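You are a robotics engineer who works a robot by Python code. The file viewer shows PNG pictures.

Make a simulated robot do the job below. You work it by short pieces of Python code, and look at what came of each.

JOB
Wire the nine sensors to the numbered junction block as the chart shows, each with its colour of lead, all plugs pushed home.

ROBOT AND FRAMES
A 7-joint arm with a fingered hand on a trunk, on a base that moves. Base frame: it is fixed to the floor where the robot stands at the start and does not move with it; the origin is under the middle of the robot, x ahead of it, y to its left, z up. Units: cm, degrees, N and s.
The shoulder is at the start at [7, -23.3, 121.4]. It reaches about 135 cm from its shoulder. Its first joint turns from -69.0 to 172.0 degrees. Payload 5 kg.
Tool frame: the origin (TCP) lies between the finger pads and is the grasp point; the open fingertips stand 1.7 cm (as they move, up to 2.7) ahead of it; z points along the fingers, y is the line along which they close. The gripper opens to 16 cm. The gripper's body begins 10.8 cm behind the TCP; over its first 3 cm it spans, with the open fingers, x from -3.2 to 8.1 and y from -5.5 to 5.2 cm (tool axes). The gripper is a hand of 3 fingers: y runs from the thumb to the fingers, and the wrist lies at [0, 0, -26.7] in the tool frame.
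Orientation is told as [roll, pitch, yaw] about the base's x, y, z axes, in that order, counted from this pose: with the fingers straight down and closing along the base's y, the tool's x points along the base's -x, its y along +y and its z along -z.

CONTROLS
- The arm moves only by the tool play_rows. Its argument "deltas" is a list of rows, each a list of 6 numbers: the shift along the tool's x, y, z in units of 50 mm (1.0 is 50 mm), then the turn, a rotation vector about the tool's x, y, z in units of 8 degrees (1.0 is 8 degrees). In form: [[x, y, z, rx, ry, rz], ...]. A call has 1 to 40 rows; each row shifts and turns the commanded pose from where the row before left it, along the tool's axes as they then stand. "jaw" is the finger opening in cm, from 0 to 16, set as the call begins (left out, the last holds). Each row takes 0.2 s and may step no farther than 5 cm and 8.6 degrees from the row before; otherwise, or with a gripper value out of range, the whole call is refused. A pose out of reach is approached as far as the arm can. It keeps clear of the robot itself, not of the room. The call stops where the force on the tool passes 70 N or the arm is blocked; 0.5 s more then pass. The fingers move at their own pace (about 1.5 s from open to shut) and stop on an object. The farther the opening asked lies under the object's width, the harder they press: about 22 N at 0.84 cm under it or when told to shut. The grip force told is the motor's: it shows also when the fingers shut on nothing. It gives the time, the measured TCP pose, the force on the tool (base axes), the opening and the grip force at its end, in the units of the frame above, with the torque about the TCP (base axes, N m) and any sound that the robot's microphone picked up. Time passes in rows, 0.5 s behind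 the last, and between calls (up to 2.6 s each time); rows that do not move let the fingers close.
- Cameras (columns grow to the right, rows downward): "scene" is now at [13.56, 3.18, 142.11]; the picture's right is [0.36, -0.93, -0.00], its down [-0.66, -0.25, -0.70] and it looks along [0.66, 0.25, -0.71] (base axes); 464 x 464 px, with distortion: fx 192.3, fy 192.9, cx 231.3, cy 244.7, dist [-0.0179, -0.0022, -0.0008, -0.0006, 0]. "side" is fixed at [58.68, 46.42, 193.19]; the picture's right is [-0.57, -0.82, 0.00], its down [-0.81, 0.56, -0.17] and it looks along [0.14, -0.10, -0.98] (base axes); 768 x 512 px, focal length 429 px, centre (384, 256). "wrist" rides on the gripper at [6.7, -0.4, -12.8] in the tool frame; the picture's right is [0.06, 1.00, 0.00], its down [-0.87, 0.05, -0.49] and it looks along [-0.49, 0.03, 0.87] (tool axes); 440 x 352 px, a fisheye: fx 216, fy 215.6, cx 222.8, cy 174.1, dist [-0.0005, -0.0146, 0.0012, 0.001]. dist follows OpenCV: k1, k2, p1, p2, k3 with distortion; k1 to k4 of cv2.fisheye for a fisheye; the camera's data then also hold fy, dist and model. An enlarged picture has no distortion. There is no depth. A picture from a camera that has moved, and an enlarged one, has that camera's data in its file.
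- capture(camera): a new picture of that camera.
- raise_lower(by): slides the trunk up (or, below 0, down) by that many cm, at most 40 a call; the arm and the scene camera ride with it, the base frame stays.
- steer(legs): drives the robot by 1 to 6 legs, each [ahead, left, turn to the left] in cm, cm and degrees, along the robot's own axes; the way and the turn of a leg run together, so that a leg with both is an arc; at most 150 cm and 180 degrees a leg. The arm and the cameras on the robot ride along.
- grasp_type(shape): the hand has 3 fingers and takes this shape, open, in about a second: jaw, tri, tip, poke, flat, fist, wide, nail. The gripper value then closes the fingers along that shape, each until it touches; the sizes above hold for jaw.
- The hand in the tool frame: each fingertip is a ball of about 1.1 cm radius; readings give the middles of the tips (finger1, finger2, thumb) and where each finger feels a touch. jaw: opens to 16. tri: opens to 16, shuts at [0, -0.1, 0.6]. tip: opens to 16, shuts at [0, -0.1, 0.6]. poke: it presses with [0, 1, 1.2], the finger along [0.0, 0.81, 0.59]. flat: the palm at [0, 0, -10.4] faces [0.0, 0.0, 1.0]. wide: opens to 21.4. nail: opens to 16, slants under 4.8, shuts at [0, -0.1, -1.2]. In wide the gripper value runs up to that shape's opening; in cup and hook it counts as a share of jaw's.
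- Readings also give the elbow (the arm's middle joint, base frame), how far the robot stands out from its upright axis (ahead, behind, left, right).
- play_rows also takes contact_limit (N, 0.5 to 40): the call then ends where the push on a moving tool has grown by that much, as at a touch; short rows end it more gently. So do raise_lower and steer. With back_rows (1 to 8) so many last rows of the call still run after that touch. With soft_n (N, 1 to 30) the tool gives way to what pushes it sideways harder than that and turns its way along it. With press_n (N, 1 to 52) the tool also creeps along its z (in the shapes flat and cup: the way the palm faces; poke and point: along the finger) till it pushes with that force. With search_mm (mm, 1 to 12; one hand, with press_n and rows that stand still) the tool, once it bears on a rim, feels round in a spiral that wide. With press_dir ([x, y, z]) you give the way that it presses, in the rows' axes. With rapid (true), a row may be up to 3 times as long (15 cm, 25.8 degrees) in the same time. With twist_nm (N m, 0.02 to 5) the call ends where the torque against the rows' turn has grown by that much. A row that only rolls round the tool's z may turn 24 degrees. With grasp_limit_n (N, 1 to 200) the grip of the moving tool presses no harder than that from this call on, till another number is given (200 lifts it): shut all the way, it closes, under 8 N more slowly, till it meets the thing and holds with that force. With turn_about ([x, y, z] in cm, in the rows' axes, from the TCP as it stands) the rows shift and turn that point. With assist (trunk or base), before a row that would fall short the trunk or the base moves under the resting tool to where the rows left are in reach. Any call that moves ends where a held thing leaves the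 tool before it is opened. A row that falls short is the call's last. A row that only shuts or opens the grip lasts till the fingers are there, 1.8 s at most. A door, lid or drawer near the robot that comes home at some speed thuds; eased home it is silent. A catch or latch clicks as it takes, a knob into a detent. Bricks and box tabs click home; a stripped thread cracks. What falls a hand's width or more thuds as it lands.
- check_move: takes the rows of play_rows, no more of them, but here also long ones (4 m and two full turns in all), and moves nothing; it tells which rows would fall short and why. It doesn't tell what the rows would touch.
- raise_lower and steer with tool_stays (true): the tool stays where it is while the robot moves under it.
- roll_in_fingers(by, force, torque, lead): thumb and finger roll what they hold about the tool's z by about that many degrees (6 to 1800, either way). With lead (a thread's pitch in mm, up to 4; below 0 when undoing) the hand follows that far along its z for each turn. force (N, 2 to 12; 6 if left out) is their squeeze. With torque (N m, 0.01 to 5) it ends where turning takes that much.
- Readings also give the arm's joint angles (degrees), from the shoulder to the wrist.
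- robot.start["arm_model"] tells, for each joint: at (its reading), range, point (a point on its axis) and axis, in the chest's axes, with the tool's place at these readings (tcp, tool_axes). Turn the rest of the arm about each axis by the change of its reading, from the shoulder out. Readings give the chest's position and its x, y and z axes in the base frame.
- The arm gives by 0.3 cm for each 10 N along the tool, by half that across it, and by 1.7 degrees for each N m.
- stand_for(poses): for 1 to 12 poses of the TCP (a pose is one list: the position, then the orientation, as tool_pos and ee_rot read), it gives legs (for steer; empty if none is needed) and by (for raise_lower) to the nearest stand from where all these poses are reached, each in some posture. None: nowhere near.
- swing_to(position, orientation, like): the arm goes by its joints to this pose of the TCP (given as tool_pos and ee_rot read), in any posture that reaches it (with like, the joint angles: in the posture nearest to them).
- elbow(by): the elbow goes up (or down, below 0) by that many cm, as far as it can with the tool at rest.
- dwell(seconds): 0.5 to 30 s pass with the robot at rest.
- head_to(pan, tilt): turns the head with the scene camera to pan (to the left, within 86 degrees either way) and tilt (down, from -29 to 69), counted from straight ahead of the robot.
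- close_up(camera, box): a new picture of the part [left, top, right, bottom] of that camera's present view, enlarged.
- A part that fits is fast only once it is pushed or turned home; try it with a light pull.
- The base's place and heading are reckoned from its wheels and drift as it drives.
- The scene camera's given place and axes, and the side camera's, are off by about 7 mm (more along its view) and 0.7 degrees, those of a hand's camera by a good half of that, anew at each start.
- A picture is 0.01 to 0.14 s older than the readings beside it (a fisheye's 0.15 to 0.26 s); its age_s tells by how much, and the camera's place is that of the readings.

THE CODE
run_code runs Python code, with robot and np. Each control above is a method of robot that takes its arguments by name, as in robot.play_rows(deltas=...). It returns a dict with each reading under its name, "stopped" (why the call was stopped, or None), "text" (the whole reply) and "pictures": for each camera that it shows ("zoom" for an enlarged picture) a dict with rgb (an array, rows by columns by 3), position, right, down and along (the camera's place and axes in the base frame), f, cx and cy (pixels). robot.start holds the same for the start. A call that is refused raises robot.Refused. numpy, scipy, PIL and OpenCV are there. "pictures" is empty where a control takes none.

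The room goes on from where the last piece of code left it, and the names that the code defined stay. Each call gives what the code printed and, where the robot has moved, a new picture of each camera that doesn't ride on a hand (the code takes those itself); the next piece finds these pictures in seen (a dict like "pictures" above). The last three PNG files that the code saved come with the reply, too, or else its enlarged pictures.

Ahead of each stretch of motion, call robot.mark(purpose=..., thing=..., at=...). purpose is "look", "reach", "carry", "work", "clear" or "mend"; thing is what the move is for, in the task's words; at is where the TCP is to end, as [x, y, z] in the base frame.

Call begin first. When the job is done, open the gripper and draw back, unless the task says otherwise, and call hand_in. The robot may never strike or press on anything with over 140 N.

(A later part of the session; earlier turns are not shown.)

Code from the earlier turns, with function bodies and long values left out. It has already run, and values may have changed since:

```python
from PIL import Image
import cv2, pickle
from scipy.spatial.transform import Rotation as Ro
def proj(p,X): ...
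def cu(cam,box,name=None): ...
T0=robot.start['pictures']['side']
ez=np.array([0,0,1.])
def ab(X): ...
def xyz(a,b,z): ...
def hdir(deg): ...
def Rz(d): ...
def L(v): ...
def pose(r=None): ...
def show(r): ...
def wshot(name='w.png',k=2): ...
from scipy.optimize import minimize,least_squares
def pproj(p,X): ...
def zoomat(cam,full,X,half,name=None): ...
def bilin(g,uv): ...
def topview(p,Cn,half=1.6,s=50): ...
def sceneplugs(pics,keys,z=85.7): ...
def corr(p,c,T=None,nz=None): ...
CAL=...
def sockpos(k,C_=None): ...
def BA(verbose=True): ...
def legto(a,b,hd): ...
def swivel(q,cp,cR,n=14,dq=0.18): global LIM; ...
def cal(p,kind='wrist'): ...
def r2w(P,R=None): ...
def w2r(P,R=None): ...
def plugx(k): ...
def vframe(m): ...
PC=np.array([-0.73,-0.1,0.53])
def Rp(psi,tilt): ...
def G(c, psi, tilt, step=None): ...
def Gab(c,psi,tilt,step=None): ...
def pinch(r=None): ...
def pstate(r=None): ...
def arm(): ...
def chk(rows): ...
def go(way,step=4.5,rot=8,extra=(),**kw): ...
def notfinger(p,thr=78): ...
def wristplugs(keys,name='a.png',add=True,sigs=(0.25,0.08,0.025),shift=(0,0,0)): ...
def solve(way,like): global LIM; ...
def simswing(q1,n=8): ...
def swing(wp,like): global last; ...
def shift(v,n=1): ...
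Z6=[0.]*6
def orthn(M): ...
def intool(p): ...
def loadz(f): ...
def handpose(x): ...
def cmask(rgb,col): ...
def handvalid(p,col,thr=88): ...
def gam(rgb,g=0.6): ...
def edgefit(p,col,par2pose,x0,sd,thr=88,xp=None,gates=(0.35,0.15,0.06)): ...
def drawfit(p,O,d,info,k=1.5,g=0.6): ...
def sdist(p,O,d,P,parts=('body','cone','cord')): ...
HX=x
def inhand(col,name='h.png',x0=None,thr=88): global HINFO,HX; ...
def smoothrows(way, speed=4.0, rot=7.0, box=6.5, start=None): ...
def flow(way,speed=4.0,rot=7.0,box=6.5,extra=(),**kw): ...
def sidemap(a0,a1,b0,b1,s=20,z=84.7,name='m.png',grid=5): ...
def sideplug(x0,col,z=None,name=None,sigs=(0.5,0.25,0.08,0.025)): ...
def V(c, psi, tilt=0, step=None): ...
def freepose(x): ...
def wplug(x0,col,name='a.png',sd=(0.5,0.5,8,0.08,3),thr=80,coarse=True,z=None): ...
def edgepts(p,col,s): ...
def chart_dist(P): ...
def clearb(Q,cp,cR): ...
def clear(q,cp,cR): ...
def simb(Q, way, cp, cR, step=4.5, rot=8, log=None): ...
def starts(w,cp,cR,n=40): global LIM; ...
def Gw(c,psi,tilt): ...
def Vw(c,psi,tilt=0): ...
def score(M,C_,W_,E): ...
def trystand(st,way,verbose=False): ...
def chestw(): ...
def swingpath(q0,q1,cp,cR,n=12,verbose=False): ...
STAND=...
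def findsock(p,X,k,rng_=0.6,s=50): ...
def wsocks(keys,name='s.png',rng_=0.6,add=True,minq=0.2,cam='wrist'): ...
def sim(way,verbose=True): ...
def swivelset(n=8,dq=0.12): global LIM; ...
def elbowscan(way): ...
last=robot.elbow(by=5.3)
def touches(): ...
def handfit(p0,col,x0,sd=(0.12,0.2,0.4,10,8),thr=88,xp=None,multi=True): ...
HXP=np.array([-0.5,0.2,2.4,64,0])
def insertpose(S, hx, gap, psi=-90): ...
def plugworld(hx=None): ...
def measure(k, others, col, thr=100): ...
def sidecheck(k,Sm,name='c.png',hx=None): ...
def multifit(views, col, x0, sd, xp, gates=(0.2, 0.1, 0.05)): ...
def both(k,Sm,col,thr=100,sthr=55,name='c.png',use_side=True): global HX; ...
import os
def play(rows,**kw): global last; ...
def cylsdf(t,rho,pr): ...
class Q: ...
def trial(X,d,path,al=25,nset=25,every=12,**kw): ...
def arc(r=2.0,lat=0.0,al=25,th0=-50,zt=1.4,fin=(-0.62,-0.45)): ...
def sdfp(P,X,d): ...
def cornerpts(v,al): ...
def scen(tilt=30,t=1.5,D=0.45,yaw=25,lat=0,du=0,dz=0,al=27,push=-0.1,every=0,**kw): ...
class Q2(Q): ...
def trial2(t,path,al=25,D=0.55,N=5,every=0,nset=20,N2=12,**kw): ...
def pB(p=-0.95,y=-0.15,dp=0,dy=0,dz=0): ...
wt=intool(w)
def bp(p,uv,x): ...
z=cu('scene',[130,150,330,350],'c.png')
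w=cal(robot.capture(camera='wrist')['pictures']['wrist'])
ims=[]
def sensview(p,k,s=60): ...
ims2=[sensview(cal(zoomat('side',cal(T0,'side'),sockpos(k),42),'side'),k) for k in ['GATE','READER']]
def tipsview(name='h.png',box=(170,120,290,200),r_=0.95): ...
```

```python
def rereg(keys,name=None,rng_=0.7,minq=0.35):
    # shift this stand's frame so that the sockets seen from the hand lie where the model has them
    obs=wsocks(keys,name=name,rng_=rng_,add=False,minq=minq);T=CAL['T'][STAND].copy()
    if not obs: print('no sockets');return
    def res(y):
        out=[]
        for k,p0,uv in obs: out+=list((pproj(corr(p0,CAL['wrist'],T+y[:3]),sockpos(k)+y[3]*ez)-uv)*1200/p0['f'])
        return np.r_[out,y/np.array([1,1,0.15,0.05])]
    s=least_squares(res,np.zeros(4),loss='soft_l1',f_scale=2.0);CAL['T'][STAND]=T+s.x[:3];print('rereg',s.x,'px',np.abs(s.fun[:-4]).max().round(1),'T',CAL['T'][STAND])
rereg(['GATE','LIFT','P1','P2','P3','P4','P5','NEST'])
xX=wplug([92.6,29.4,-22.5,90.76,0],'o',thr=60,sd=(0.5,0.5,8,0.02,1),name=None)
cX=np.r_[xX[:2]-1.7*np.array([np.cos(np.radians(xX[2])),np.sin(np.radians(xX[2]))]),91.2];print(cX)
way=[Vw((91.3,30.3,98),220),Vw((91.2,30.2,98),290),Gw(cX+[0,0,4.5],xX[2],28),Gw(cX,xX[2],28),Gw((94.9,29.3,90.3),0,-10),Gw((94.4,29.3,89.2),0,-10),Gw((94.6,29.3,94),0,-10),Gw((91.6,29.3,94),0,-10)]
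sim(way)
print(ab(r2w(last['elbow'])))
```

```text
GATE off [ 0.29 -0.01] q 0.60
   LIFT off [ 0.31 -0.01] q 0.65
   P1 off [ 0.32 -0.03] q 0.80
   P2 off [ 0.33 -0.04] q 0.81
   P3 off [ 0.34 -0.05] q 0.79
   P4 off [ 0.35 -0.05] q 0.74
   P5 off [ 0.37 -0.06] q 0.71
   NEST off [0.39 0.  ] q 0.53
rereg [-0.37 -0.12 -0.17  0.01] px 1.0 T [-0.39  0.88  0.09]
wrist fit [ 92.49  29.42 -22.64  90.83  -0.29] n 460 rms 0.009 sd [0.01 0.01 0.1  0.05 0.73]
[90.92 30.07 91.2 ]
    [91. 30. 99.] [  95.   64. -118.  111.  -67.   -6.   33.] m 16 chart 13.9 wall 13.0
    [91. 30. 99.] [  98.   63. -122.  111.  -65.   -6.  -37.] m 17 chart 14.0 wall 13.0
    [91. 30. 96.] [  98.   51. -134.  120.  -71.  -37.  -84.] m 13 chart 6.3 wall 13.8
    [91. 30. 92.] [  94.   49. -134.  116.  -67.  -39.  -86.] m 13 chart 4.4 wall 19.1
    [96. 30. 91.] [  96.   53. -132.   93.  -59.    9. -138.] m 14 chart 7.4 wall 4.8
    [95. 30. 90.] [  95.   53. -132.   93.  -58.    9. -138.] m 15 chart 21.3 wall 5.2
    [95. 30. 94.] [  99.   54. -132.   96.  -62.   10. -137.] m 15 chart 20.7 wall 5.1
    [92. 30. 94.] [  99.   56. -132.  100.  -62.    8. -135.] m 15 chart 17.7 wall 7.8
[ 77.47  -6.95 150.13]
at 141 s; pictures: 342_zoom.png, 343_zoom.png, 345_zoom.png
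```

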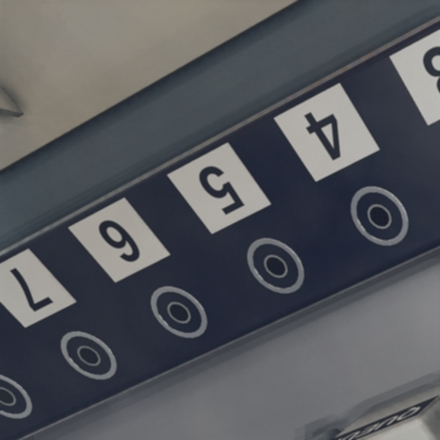

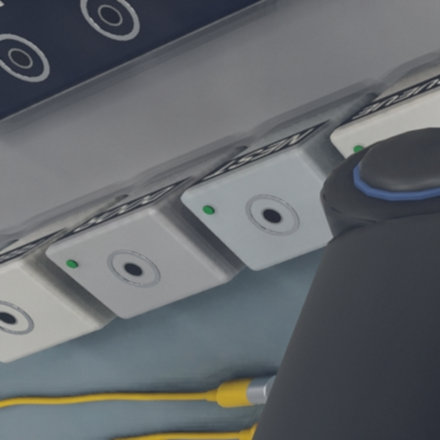

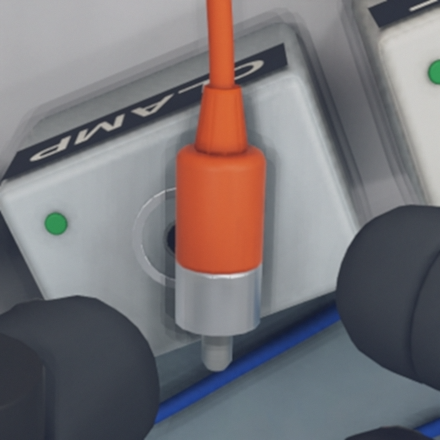

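```python
def W(wp,step=None):
    P,R=w2r(*wp);return (P,R) if step is None else (P,R,step)
robot.mark(purpose='mend',thing='orange lead: pick up the plug that slipped onto CLAMP',at=L(W(Gw(cX,xX[2],28))[0]))
flow([W(Vw((91.3,30.3,97.3),220)),W(Vw((91.2,30.2,97.0),290)),W(Gw(cX+[0,0,3.5],xX[2],28))],rot=8.3,box=3)
rereg(['GATE','LIFT','READER','QUEUE','P1','P2','P3','P4','P5'],name='s.png')
xX=wplug([xX[0],xX[1],xX[2],90.76,0],'o',thr=60,sd=(0.5,0.5,8,0.02,1),name='a.png')
wshot('w0.png')
```

```text
rows 29
t 147.6 stopped: None
  tool_pos [70.32, 65.07, 95.31] | ee_rot [14.7, 24.4, -150.7] | ft_force [0.2, 0.0, 0.0] | torque [0.07, 0.01, 0.0] | opening 2.2 | grip_force 0.1 | fingertips [[1.51, 2.13, 0.64], [-1.47, 2.07, 0.58], [-0.06, -2.29, 0.47]] | joint angles [93.4, 51.8, -130.2, 118.0, -71.1, -39.6, -85.3] | elbow [74.23, 38.02, 152.67]
  * joints allow a turn about the tool's z of [260.0, -90.0]
   pinch ab [90.78 30.16 94.52] psi -22.6 tilt 28.1 roll -0.2 elbow ab [ 83.   4. 153.] chart 5.6 wall 19.9
   GATE off [-0.15 -0.36] q 0.60
   LIFT off [-0.14 -0.33] q 0.17
   READER off [-0.06  0.55] q 0.09
   QUEUE off [ 0.68 -0.23] q 0.13
   P1 off [-0.11 -0.29] q 0.81
   P2 off [-0.12 -0.27] q 0.79
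   P3 off [-0.12 -0.23] q 0.78
   P4 off [-0.13 -0.21] q 0.54
   P5 off [-0.61 -0.71] q 0.05
rereg [ 0.04  0.34  0.04 -0.12] px 0.4 T [-0.36  1.21  0.13]
wrist fit [ 92.51  29.38 -23.1   90.76   1.68] n 382 rms 0.009 sd [0.01 0.01 0.16 0.02 0.4 ]
at 148 s; pictures: scene, side, s.png, a.png, w0.png
```

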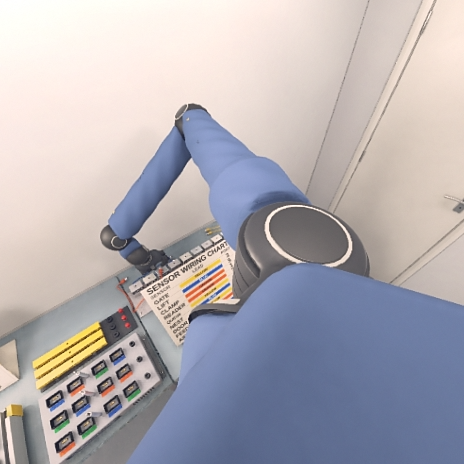

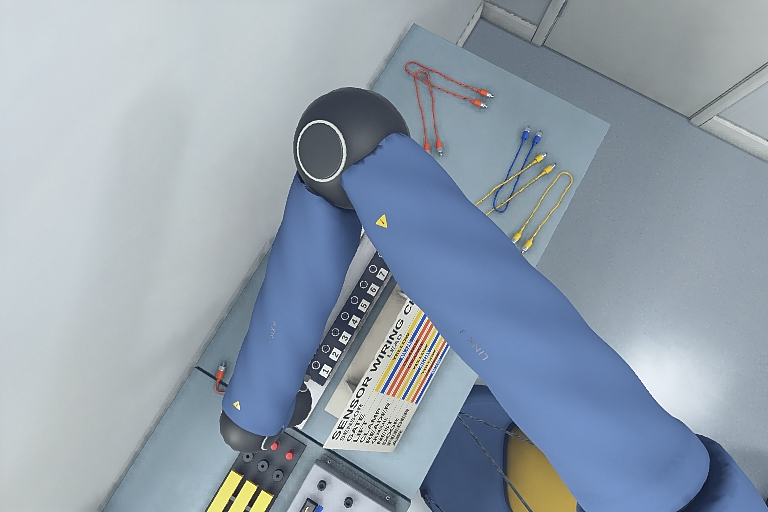

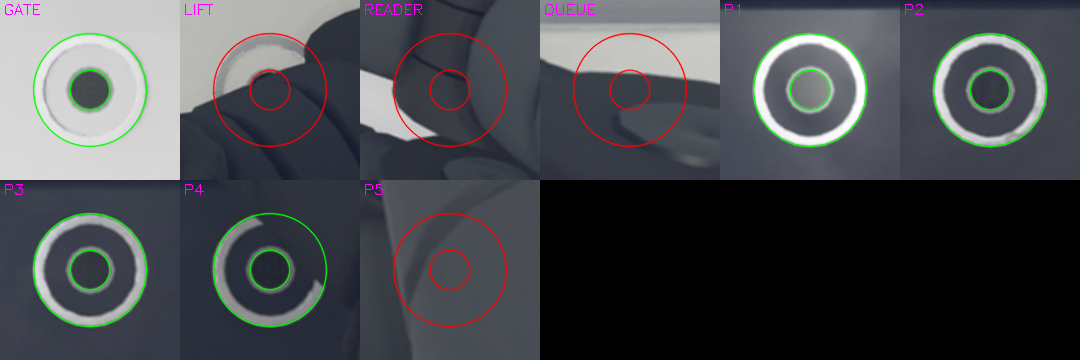

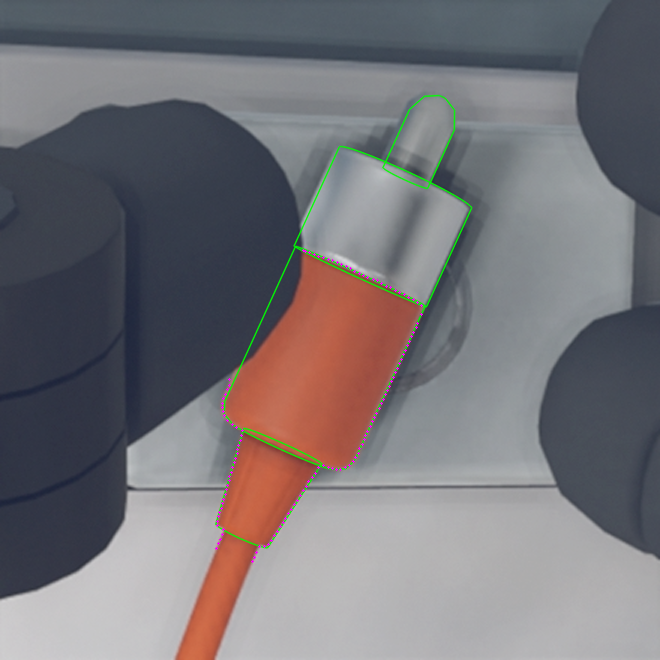

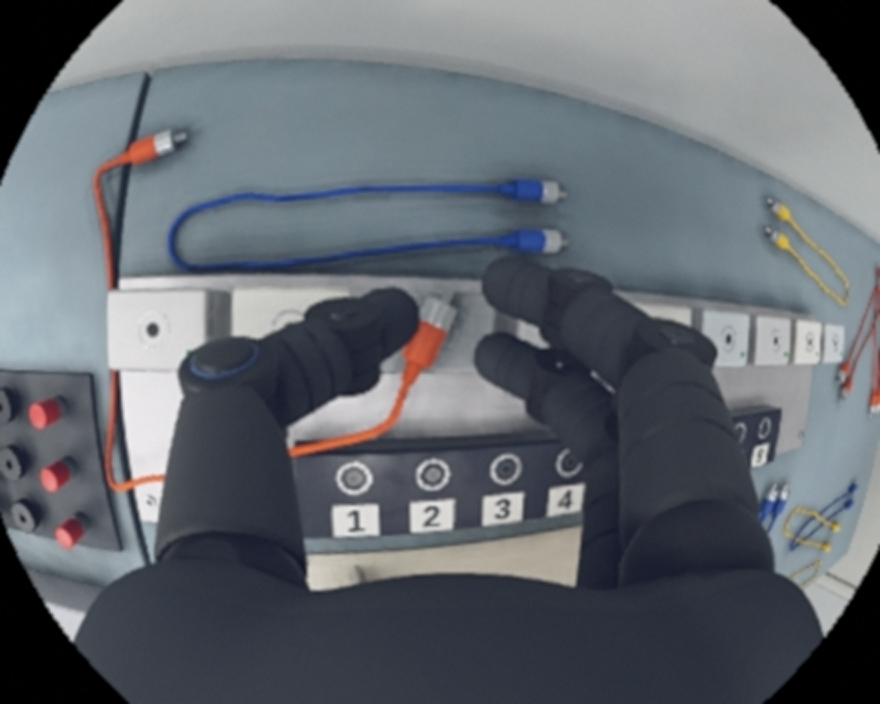

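```python
print(HXP,HX)
def pinchpt(x,t,s=0.1): 
    p=np.array([np.cos(np.radians(x[2])),np.sin(np.radians(x[2]))]);return np.array(x[:2])-t*p+s*np.array([-p[1],p[0]])
cX=pinchpt(xX,1.7,0.08)
robot.mark(purpose='mend',thing='orange lead: pick up the plug that slipped onto CLAMP',at=L(W(Gw((*cX,91.2),xX[2],28))[0]))
go([W(Gw((*cX,92.0),xX[2],28),1.5),W(Gw((*cX,90.85),xX[2],28),0.25)],contact_limit=2.5)
touches();print(last.get('touch'))
inp=cu('wrist',[170,120,290,200],'a.png')
```

```text
[-0.5  0.2  2.4 64.   0. ] [-0.55  0.47  1.63 31.41 -1.77]
t 149.7 stopped: stopped in row 5: the force on the tool changed by as much as was asked; the commanded pose now lies on the row's line, as far along as the tool got
  tool_pos [70.68, 64.79, 92.51] | ee_rot [14.7, 24.1, -151.3] | ft_force [0.8, 1.2, 2.5] | torque [0.04, -0.03, -0.05] | opening 2.09 | grip_force 0.1 | fingertips [[1.51, 2.13, 0.64], [-1.47, 2.07, 0.58], [-0.01, -2.22, 0.53]] | joint angles [88.7, 52.3, -127.5, 115.3, -69.8, -41.3, -87.4] | elbow [74.13, 37.65, 149.71]
  * touch [None, None, [-0.74, -2.44, 1.94]]
  * joints allow a turn about the tool's z of [260.0, -90.0]
  * stopped in row 5 the force on the tool changed by as much as was asked; the commanded pose now lies on the row's line, as far along as the tool got
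   pinch ab [91.14 30.06 91.72] psi -23.1 tilt 27.9 roll -0.0 elbow ab [ 83.   4. 150.] chart 4.7 wall 19.9
   touch [None, None, array([91.81, 32.01, 89.93])] tips [array([93.14, 28.  , 93.05]), array([90.41, 27.89, 91.88]), array([91.88, 32.16, 91.52])]
[None, None, [-0.74, -2.44, 1.94]]
at 150 s; pictures: scene, side, a.png
```

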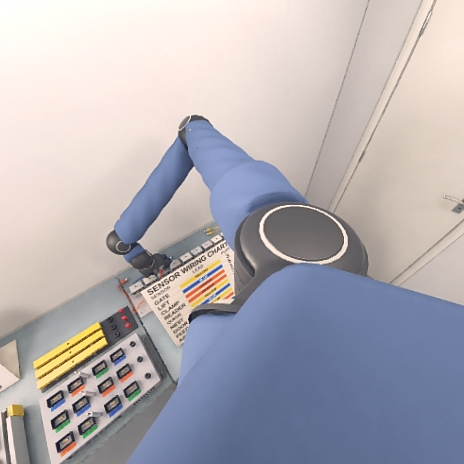

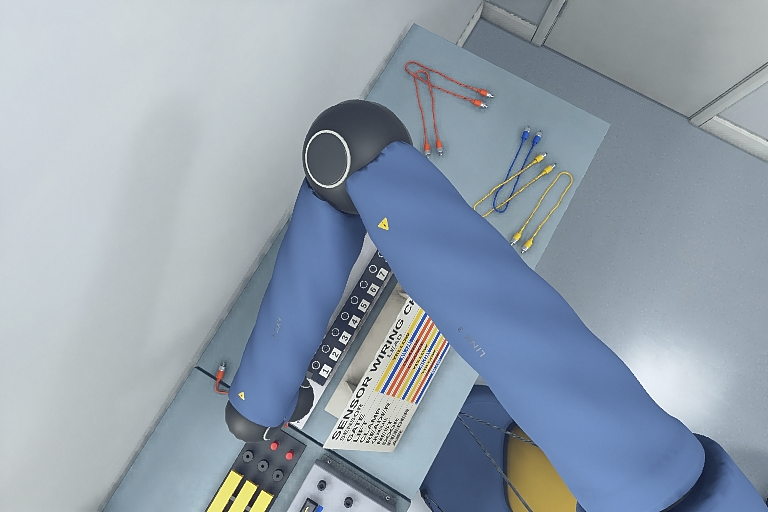

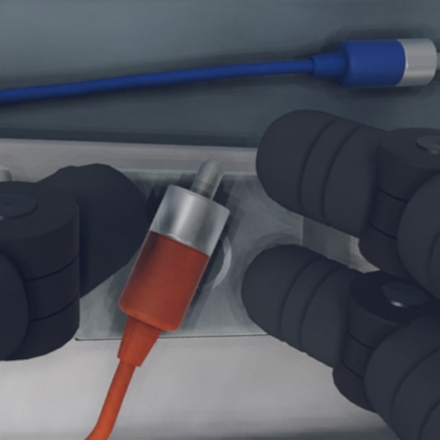

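```python
fs=sorted(os.listdir('pics'),key=lambda s:int(s.split('_')[0]) if s.split('_')[0].isdigit() else -1);print(len(fs),[f for f in fs if 'wrist' in f and f.endswith('png')])
ws=[f for f in fs if 'wrist' in f and f.endswith('png')][:16]
ims=[cv2.putText(np.array(Image.open('pics/'+f).convert('RGB')),f,(5,20),0,0.6,(255,0,255),1) for f in ws]
while len(ims)%4: ims.append(ims[0]*0)
Image.fromarray(np.vstack([np.hstack(ims[i:i+4]) for i in range(0,len(ims),4)])).save('a.png')
print(robot.start['text'][:1500] if 'text' in robot.start else robot.start.keys())
```

```text
678 ['000_wrist.png', '007_wrist.png', '044_wrist.png', '047_wrist.png', '053_wrist.png', '073_wrist.png', '074_wrist.png', '077_wrist.png', '093_wrist.png', '096_wrist.png', '099_wrist.png', '101_wrist.png', '102_wrist.png', '118_wrist.png', '119_wrist.png', '123_wrist.png', '129_wrist.png', '137_wrist.png', '140_wrist.png', '153_wrist.png', '160_wrist.png', '166_wrist.png', '175_wrist.png', '191_wrist.png', '193_wrist.png', '195_wrist.png', '201_wrist.png', '203_wrist.png', '215_wrist.png', '217_wrist.png', '219_wrist.png', '234_wrist.png', '244_wrist.png', '246_wrist.png', '250_wrist.png', '259_wrist.png', '264_wrist.png', '265_wrist.png', '289_wrist.png', '294_wrist.png', '296_wrist.png', '313_wrist.png', '317_wrist.png', '319_wrist.png', '325_wrist.png', '335_wrist.png', '344_wrist.png', '348_wrist.png', '358_wrist.png', '360_wrist.png']
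time: 0.0
tool_pos: [28.82, 38.63, 119.3]
ee_rot: [0.0, 0.1, 0.0]
ft_force: [-0.2, -0.1, -0.5]
torque: [0.01, -0.02, -0.01]
opening: 15.97
grip_force: 0.2
shape: jaw
fingertips: [[1.51, 9.03, 0.73], [-1.51, 8.97, 0.7], [0.0, -9.2, 0.42]]
joint angles: [129.7, -19.3, -72.2, 101.9, -83.7, 36.6, 129.2]
elbow: [45.99, -1.5, 155.23]
trunk travel left (down, up): [-60.4, 33.6]
robot x, y, heading: [-0.03, -0.11, -0.1]
stands out: [56.8, 28.0, 48.8, 32.1]
chest position: [0.31, 0.05, 121.29]
chest axes: [[1.0, 0.0, -0.003], [0.0, 1.0, -0.0003], [0.003, 0.0003, 1.0]]
head pan, tilt: [21.1, 45.0]
at 150 s; pictures: a.png
```

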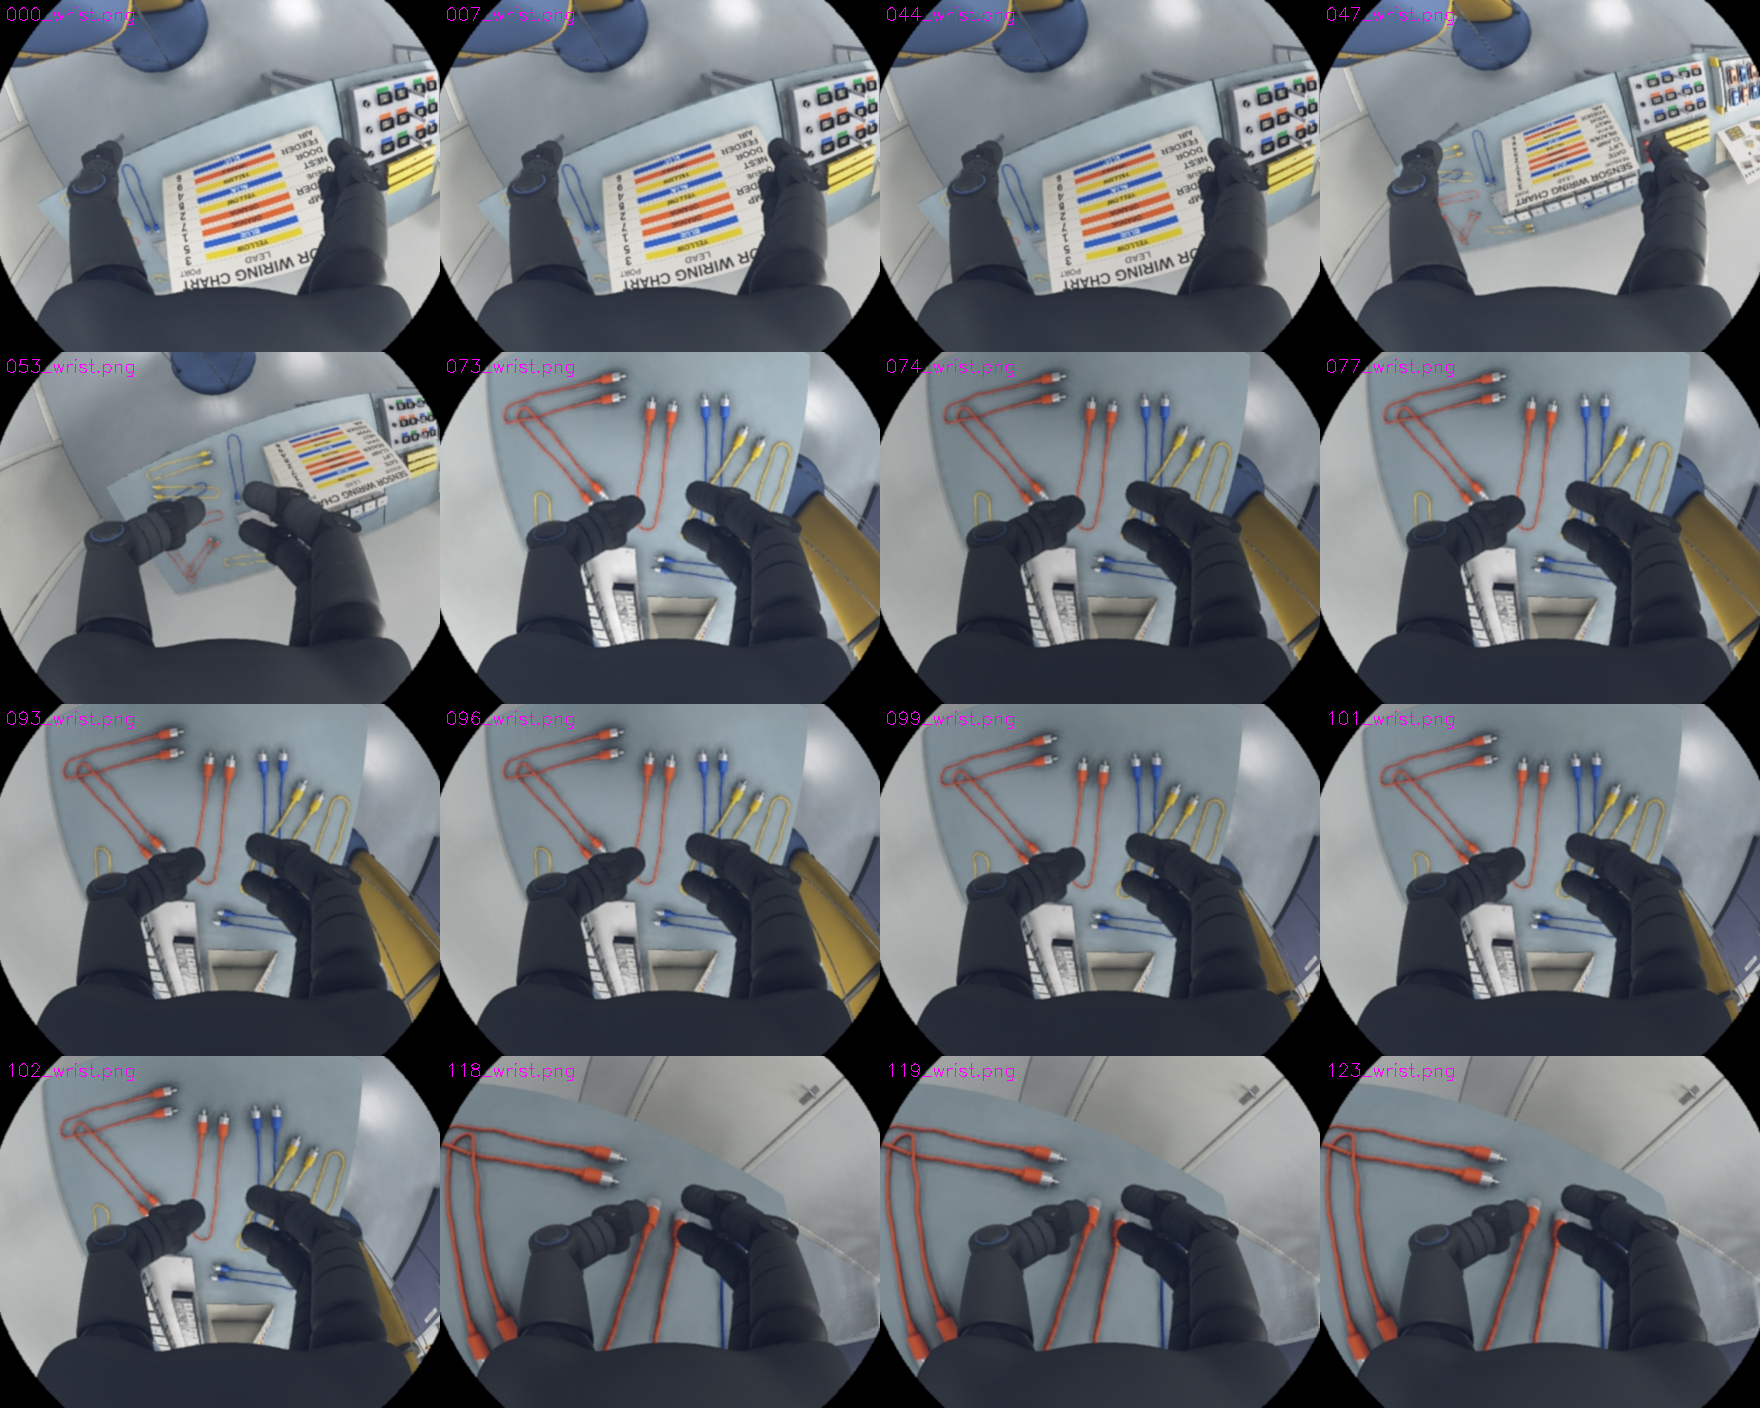

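```python
robot.mark(purpose='mend',thing='orange lead: pick up the plug that slipped onto CLAMP',at=L(W(Gw((*cX,91.2),xX[2],0))[0]))
go([W(Gw((*cX,92.6),xX[2],24)),W(Gw((*cX,94.0),xX[2],0))])
last=robot.grasp_type(shape='nail');show(last)
r=play([Z6],jaw=2.5);show(r)
print(r['text'])
wshot('w0.png');tipsview('h.png',box=(160,120,290,220))
```

```text
t 150.9 stopped: None
  tool_pos [70.68, 64.77, 94.52] | ee_rot [2.7, -1.0, -153.6] | ft_force [0.9, 0.3, 0.1] | torque [0.04, 0.03, -0.03] | opening 2.09 | grip_force 0.2 | fingertips [[1.51, 2.13, 0.64], [-1.47, 2.07, 0.58], [0.03, -2.29, 0.55]] | joint angles [91.4, 60.9, -120.2, 107.0, -64.8, -7.8, -109.5] | elbow [73.76, 29.67, 151.31]
  * joints allow a turn about the tool's z of [280.0, -60.0]
   pinch ab [90.84 30.16 94.  ] psi -22.9 tilt 0.2 roll 0.1 elbow ab [ 80.  -3. 151.] chart 14.5 wall 12.1
t 151.8 stopped: None
  tool_pos [70.67, 64.78, 94.54] | ee_rot [2.7, -1.0, -153.6] | ft_force [0.2, 1.2, -0.4] | torque [-0.02, -0.01, 0.02] | opening 15.93 | grip_force 0.0 | fingertips [[1.45, 8.94, 0.7], [-1.43, 8.76, 0.64], [0.03, -8.84, 0.59]] | joint angles [91.3, 60.9, -120.2, 107.0, -64.7, -7.8, -109.5] | elbow [73.89, 29.44, 151.34]
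t 154.7 stopped: None
  tool_pos [70.67, 64.78, 94.54] | ee_rot [2.7, -1.0, -153.6] | ft_force [-0.4, 0.3, 0.3] | torque [-0.01, 0.01, -0.03] | opening 2.49 | grip_force 0.1 | fingertips [[1.54, 2.3, -1.23], [-1.49, 2.18, -1.18], [-0.04, -2.47, -1.25]] | joint angles [91.3, 60.9, -120.2, 107.0, -64.7, -7.8, -109.5] | elbow [73.88, 29.74, 151.28]
  * mean force [-0.1, 0.09, -0.1]
  * joints allow a turn about the tool's z of [280.0, -60.0]
time: 154.7
tool_pos: [70.67, 64.78, 94.54]
ee_rot: [2.7, -1.0, -153.6]
ft_force: [-0.4, 0.3, 0.3]
mean force: [-0.1, 0.09, -0.1]
torque: [-0.01, 0.01, -0.03]
opening: 2.49
grip_force: 0.1
shape: nail
fingertips: [[1.54, 2.3, -1.23], [-1.49, 2.18, -1.18], [-0.04, -2.47, -1.25]]
joint angles: [91.3, 60.9, -120.2, 107.0, -64.7, -7.8, -109.5]
elbow: [73.88, 29.74, 151.28]
joints allow a turn about the tool's z of: [280.0, -60.0]
trunk travel left (down, up): [-91.2, 2.8]
robot x, y, heading: [-4.74, 42.78, 52.3]
stands out: [72.7, 28.0, 28.0, 81.3]
chest position: [-3.71, 43.07, 152.49]
chest axes: [[0.6097, 0.7926, -0.0038], [-0.7926, 0.6097, 0.0054], [0.0066, -0.0003, 1.0]]
head pan, tilt: [-67.9, 47.9]
at 155 s; pictures: scene, side, w0.png, h.png
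```

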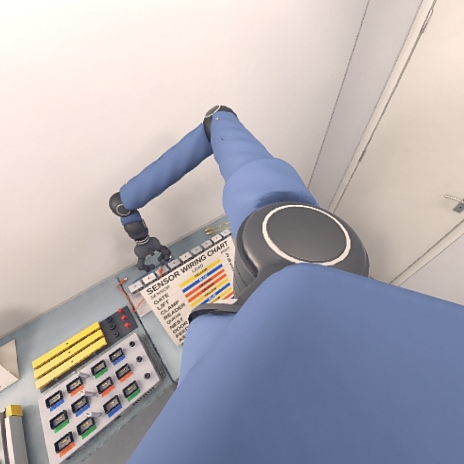

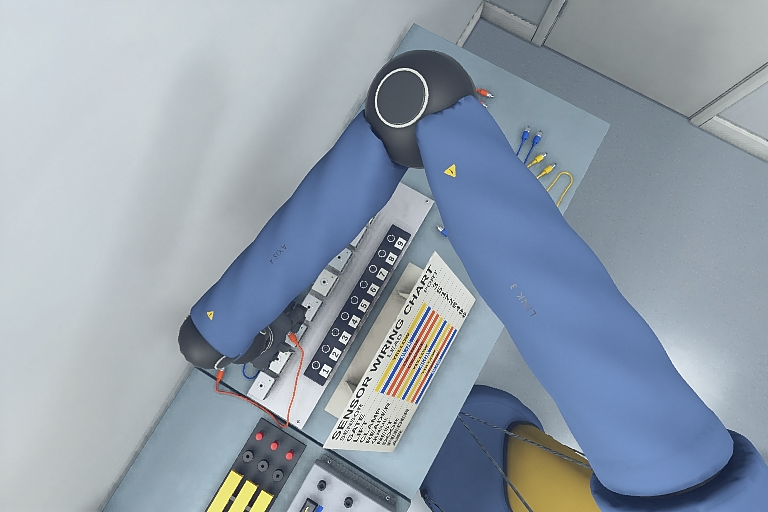

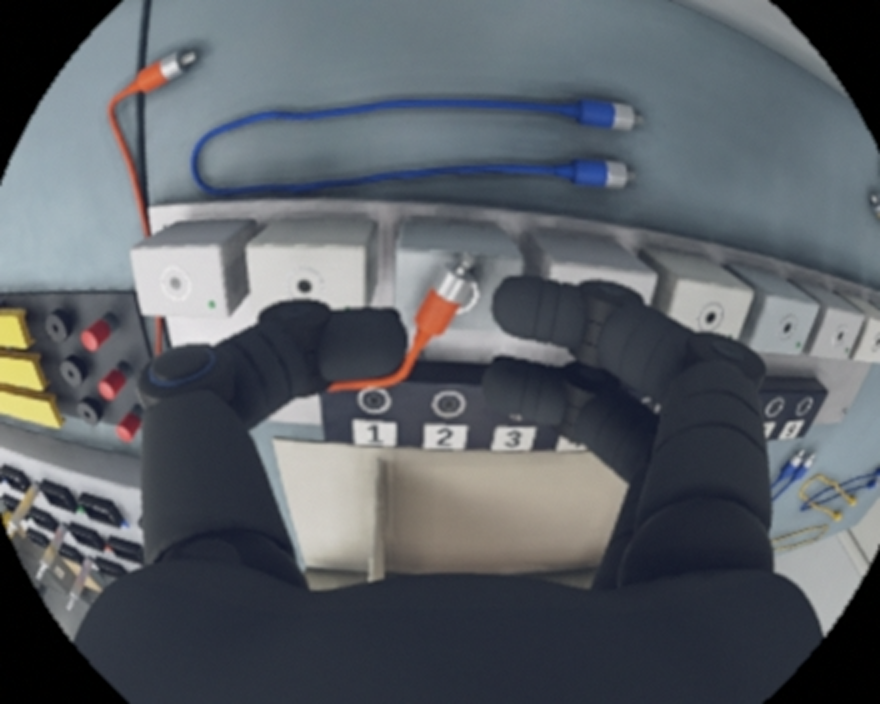

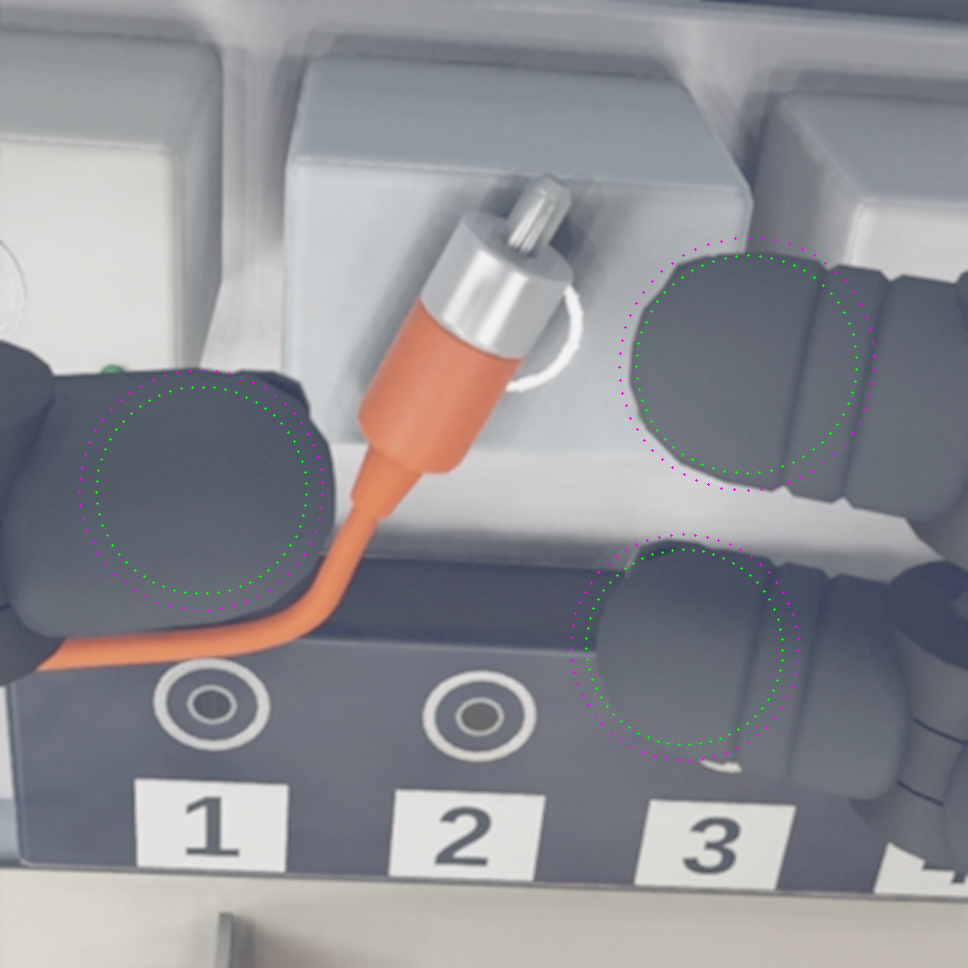

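```python
p=intool(cu('wrist',(160,120,290,220)))
def bpz(p,uv,x):
    s=least_squares(lambda y:pproj(p,np.array([x,y[0],y[1]]))-np.array(uv),[0,-1.0]);return np.r_[x,s.x]
for x in (0.6,0.73,0.85): print('thumb nail',bpz(p,np.array([303,382])/2.2,x))
for x in (-0.8,-0.9,-1.0): print('f2 nail',bpz(p,np.array([640,547])/2.2,x))
for x in (2.05,2.15): print('f1 nail',bpz(p,np.array([678,264])/2.2,x))
wt=intool(robot.capture(camera='wrist')['pictures']['wrist'])
for n,uv,x in [('thumb j1',(293,312),1.05),('thumb j2',(182,362),1.3),('f1 j1',(612,290),2.45),('f1 j2',(722,345),2.65)]: print(n,bp(wt,np.array(uv)/2,x))
z=cu('wrist',(170,150,250,215));im=(255*np.clip((z['rgb']/255.-0.05)*3,0,1)**0.8).astype(np.uint8);Image.fromarray(im).resize((900,900),Image.BICUBIC).save('a.png')
z=cu('wrist',(230,125,310,215));im=(255*np.clip((z['rgb']/255.-0.05)*3,0,1)**0.8).astype(np.uint8);Image.fromarray(im).resize((900,900),Image.BICUBIC).save('b.png')
sc=cal(robot.capture(camera='scene')['pictures']['scene'],'scene');z=zoomat('scene',sc,r2w(pose()[0]),30);Image.fromarray(z['rgb']).resize((900,900),Image.BICUBIC).save('c.png')
```

```text
thumb nail [ 0.6  -1.67 -0.14]
thumb nail [ 0.73 -1.64 -0.42]
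thumb nail [ 0.85 -1.62 -0.68]
f2 nail [-0.8   1.74 -0.49]
f2 nail [-0.9   1.76 -0.32]
f2 nail [-1.    1.79 -0.15]
f1 nail [ 2.05  1.76 -0.18]
f1 nail [ 2.15  1.72 -0.47]
thumb j1 [ 1.05 -4.96 -1.62]
thumb j2 [ 1.3  -6.88 -5.37]
f1 j1 [ 2.45  5.03 -1.46]
f1 j2 [ 2.65  6.95 -5.14]
at 155 s; pictures: a.png, b.png, c.png
```

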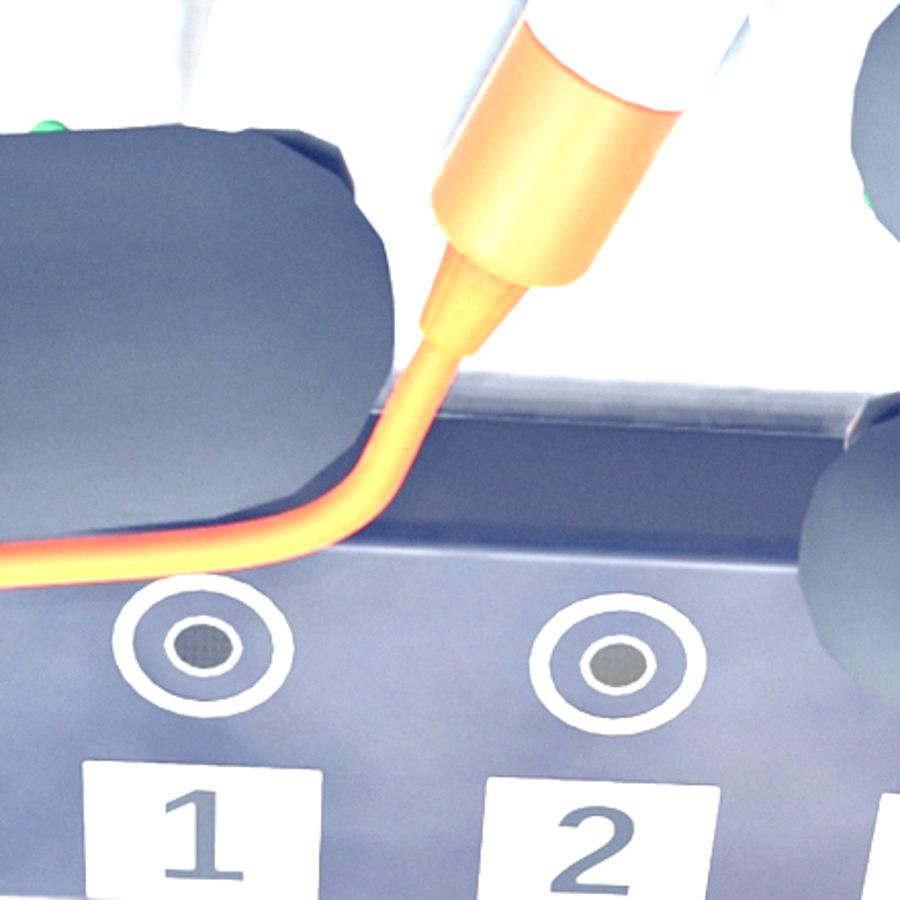

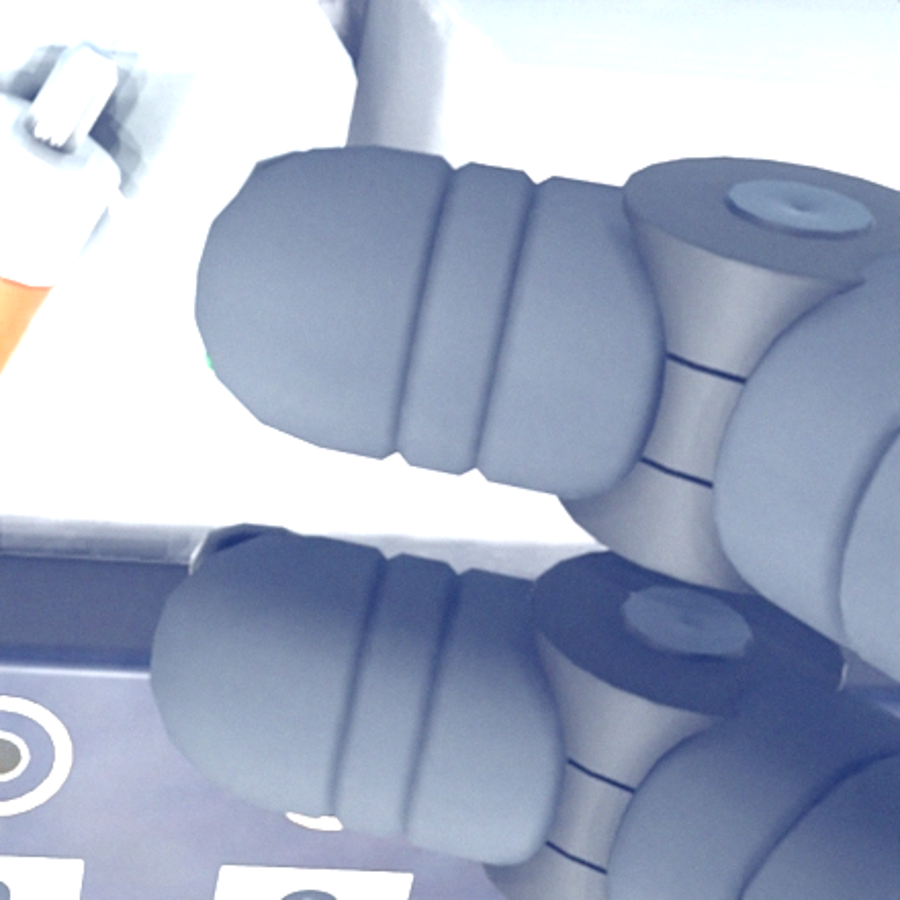

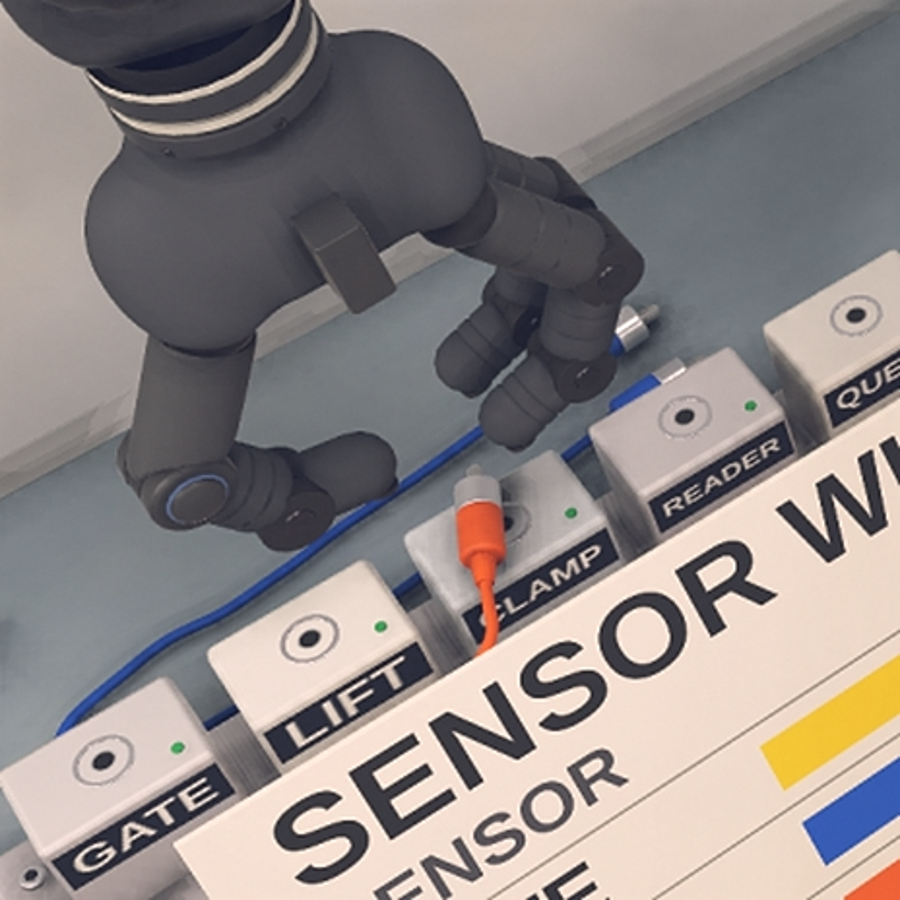

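```python
last=robot.grasp_type(shape='tip');r=play([Z6],jaw=2.1);print(r['time'],r['fingertips'])
rereg(['GATE','LIFT','READER','QUEUE','P1','P2','P3'],name='s.png')
xX=wplug([xX[0],xX[1],xX[2],90.76,0],'o',thr=60,sd=(0.5,0.5,8,0.02,1),name='a.png')
cX=pinchpt(xX,1.65,0.08)
go([W(Gw((*cX,92.1),xX[2],12),1.5),W(Gw((*cX,91.0),xX[2],12),0.2)],contact_limit=2.0)
touches();print(last.get('touch'))
```

```text
158.6 [[1.51, 2.01, 0.59], [-1.58, 2.04, 0.56], [0.06, -2.24, 0.47]]
   GATE off [-0.06  0.11] q 0.54
   LIFT off [-0.07  0.13] q 0.58
   READER off [ 0.29 -0.35] q 0.11
   QUEUE off [-0.09  0.15] q 0.62
   P1 off [-0.08  0.13] q 0.65
   P2 off [-0.09  0.13] q 0.80
   P3 off [-0.09  0.13] q 0.39
rereg [ 0.15 -0.08  0.06 -0.02] px 0.6 T [-0.2   1.13  0.19]
wrist fit [ 92.63  29.37 -23.02  90.94  -0.06] n 252 rms 0.011 sd [0.03 0.01 0.23 0.07 0.71]
t 160.8 stopped: stopped in row 7: the force on the tool changed by as much as was asked; the commanded pose now lies on the row's line, as far along as the tool got
  tool_pos [70.79, 64.86, 92.29] | ee_rot [7.2, 9.4, -153.8] | ft_force [0.3, 0.5, 0.6] | torque [-0.01, 0.02, 0.03] | opening 2.12 | grip_force 0.1 | fingertips [[1.48, 2.09, 0.56], [-1.58, 2.04, 0.56], [0.06, -2.24, 0.47]] | joint angles [90.5, 58.3, -123.3, 110.8, -64.0, -22.0, -102.3] | elbow [74.23, 32.1, 150.36]
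  * touch [None, None, [-0.72, -2.47, 1.96]]
  * joints allow a turn about the tool's z of [280.0, -70.0]
  * stopped in row 7 the force on the tool changed by as much as was asked; the commanded pose now lies on the row's line, as far along as the tool got
   pinch ab [91.17 30.03 91.64] psi -23.4 tilt 11.5 roll -0.1 elbow ab [ 81.  -1. 150.] chart 11.2 wall 16.0
   touch [None, None, array([91.41, 32.21, 89.95])] tips [array([93.36, 27.91, 92.24]), array([90.34, 27.89, 91.74]), array([91.93, 32.18, 91.56])]
[None, None, [-0.72, -2.47, 1.96]]
at 161 s; pictures: scene, side, s.png, a.png
```

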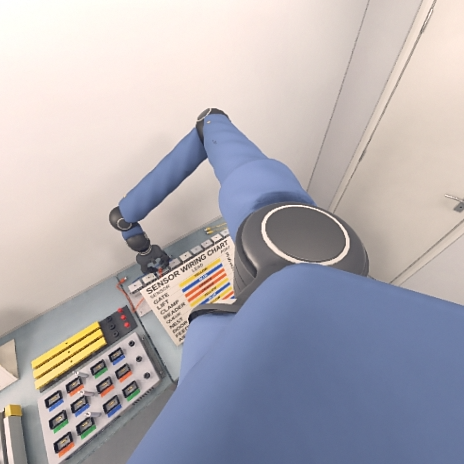

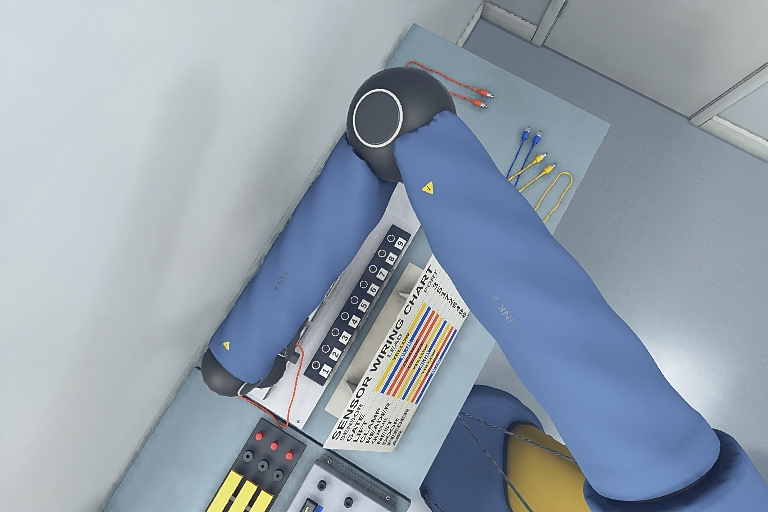

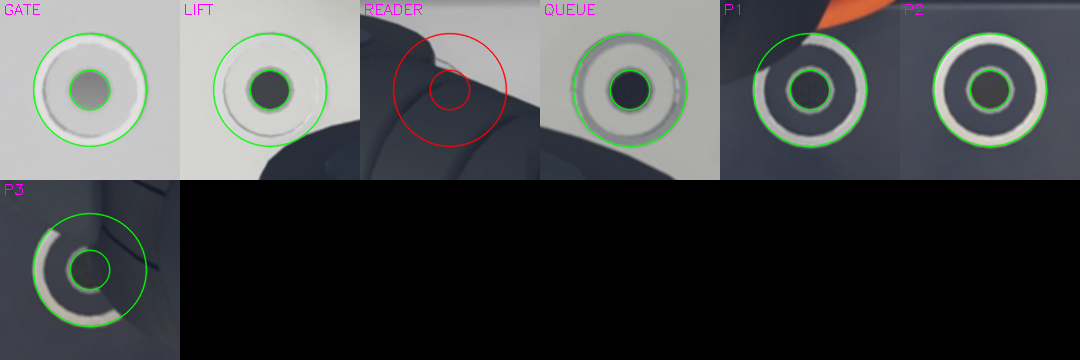

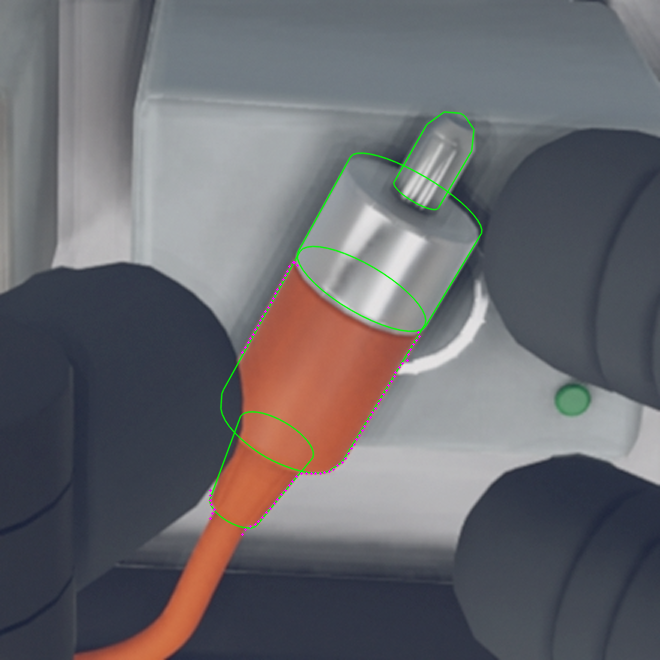

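```python
def Hw(c,psi,tilt,roll=0.):
    # pinch pose with a roll about the plug's direction (positive: finger side down)
    R=Ro.from_rotvec(np.radians(roll)*hdir(psi)).as_matrix()@Rp(psi,tilt);return (xyz(*c)-R@PC,R)
P,R=r2w(*pose());nail=P+R@np.array(last['touch'][2]);Rr=Ro.from_rotvec(np.radians(9)*hdir(xX[2])).as_matrix()
Pn=nail+Rr@(P-nail);Rn=Rr@R;c=Pn+Rn@PC;print(ab(c))
cX=pinchpt(xX,1.65,0.08)
go([W(Hw((*cX,c[2]),xX[2],12,9),0.15)],rot=1.5,contact_limit=2.0)
touches();print(last.get('touch'))
cu('wrist',[170,120,290,200],'a.png')
```

```text
[91.08 29.81 91.29]
t 162.3 stopped: stopped in row 5: the force on the tool changed by as much as was asked; the commanded pose now lies on the row's line, as far along as the tool got
  tool_pos [70.83, 64.87, 92.12] | ee_rot [2.8, 12.0, -154.2] | ft_force [-0.3, 0.1, 1.8] | torque [-0.09, 0.06, -0.03] | opening 2.14 | grip_force 0.1 | fingertips [[1.48, 2.09, 0.56], [-1.48, 2.03, 0.58], [0.06, -2.24, 0.47]] | joint angles [89.7, 62.0, -122.8, 112.9, -58.5, -24.9, -105.8] | elbow [74.07, 28.34, 149.94]
  * touch [None, [-2.15, 1.79, 1.85], None]
  * joints allow a turn about the tool's z of [280.0, -70.0]
  * stopped in row 5 the force on the tool changed by as much as was asked; the commanded pose now lies on the row's line, as far along as the tool got
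   pinch ab [91.24 30.07 91.45] psi -23.0 tilt 12.2 roll -5.1 elbow ab [ 79.  -5. 150.] chart 10.3 wall 17.1
   touch [None, array([90.14, 28.1 , 89.95]), None] tips [array([93.42, 27.92, 91.98]), array([90.53, 27.93, 91.34]), array([91.98, 32.23, 91.57])]
[None, [-2.15, 1.79, 1.85], None]
at 162 s; pictures: scene, side, a.png
```

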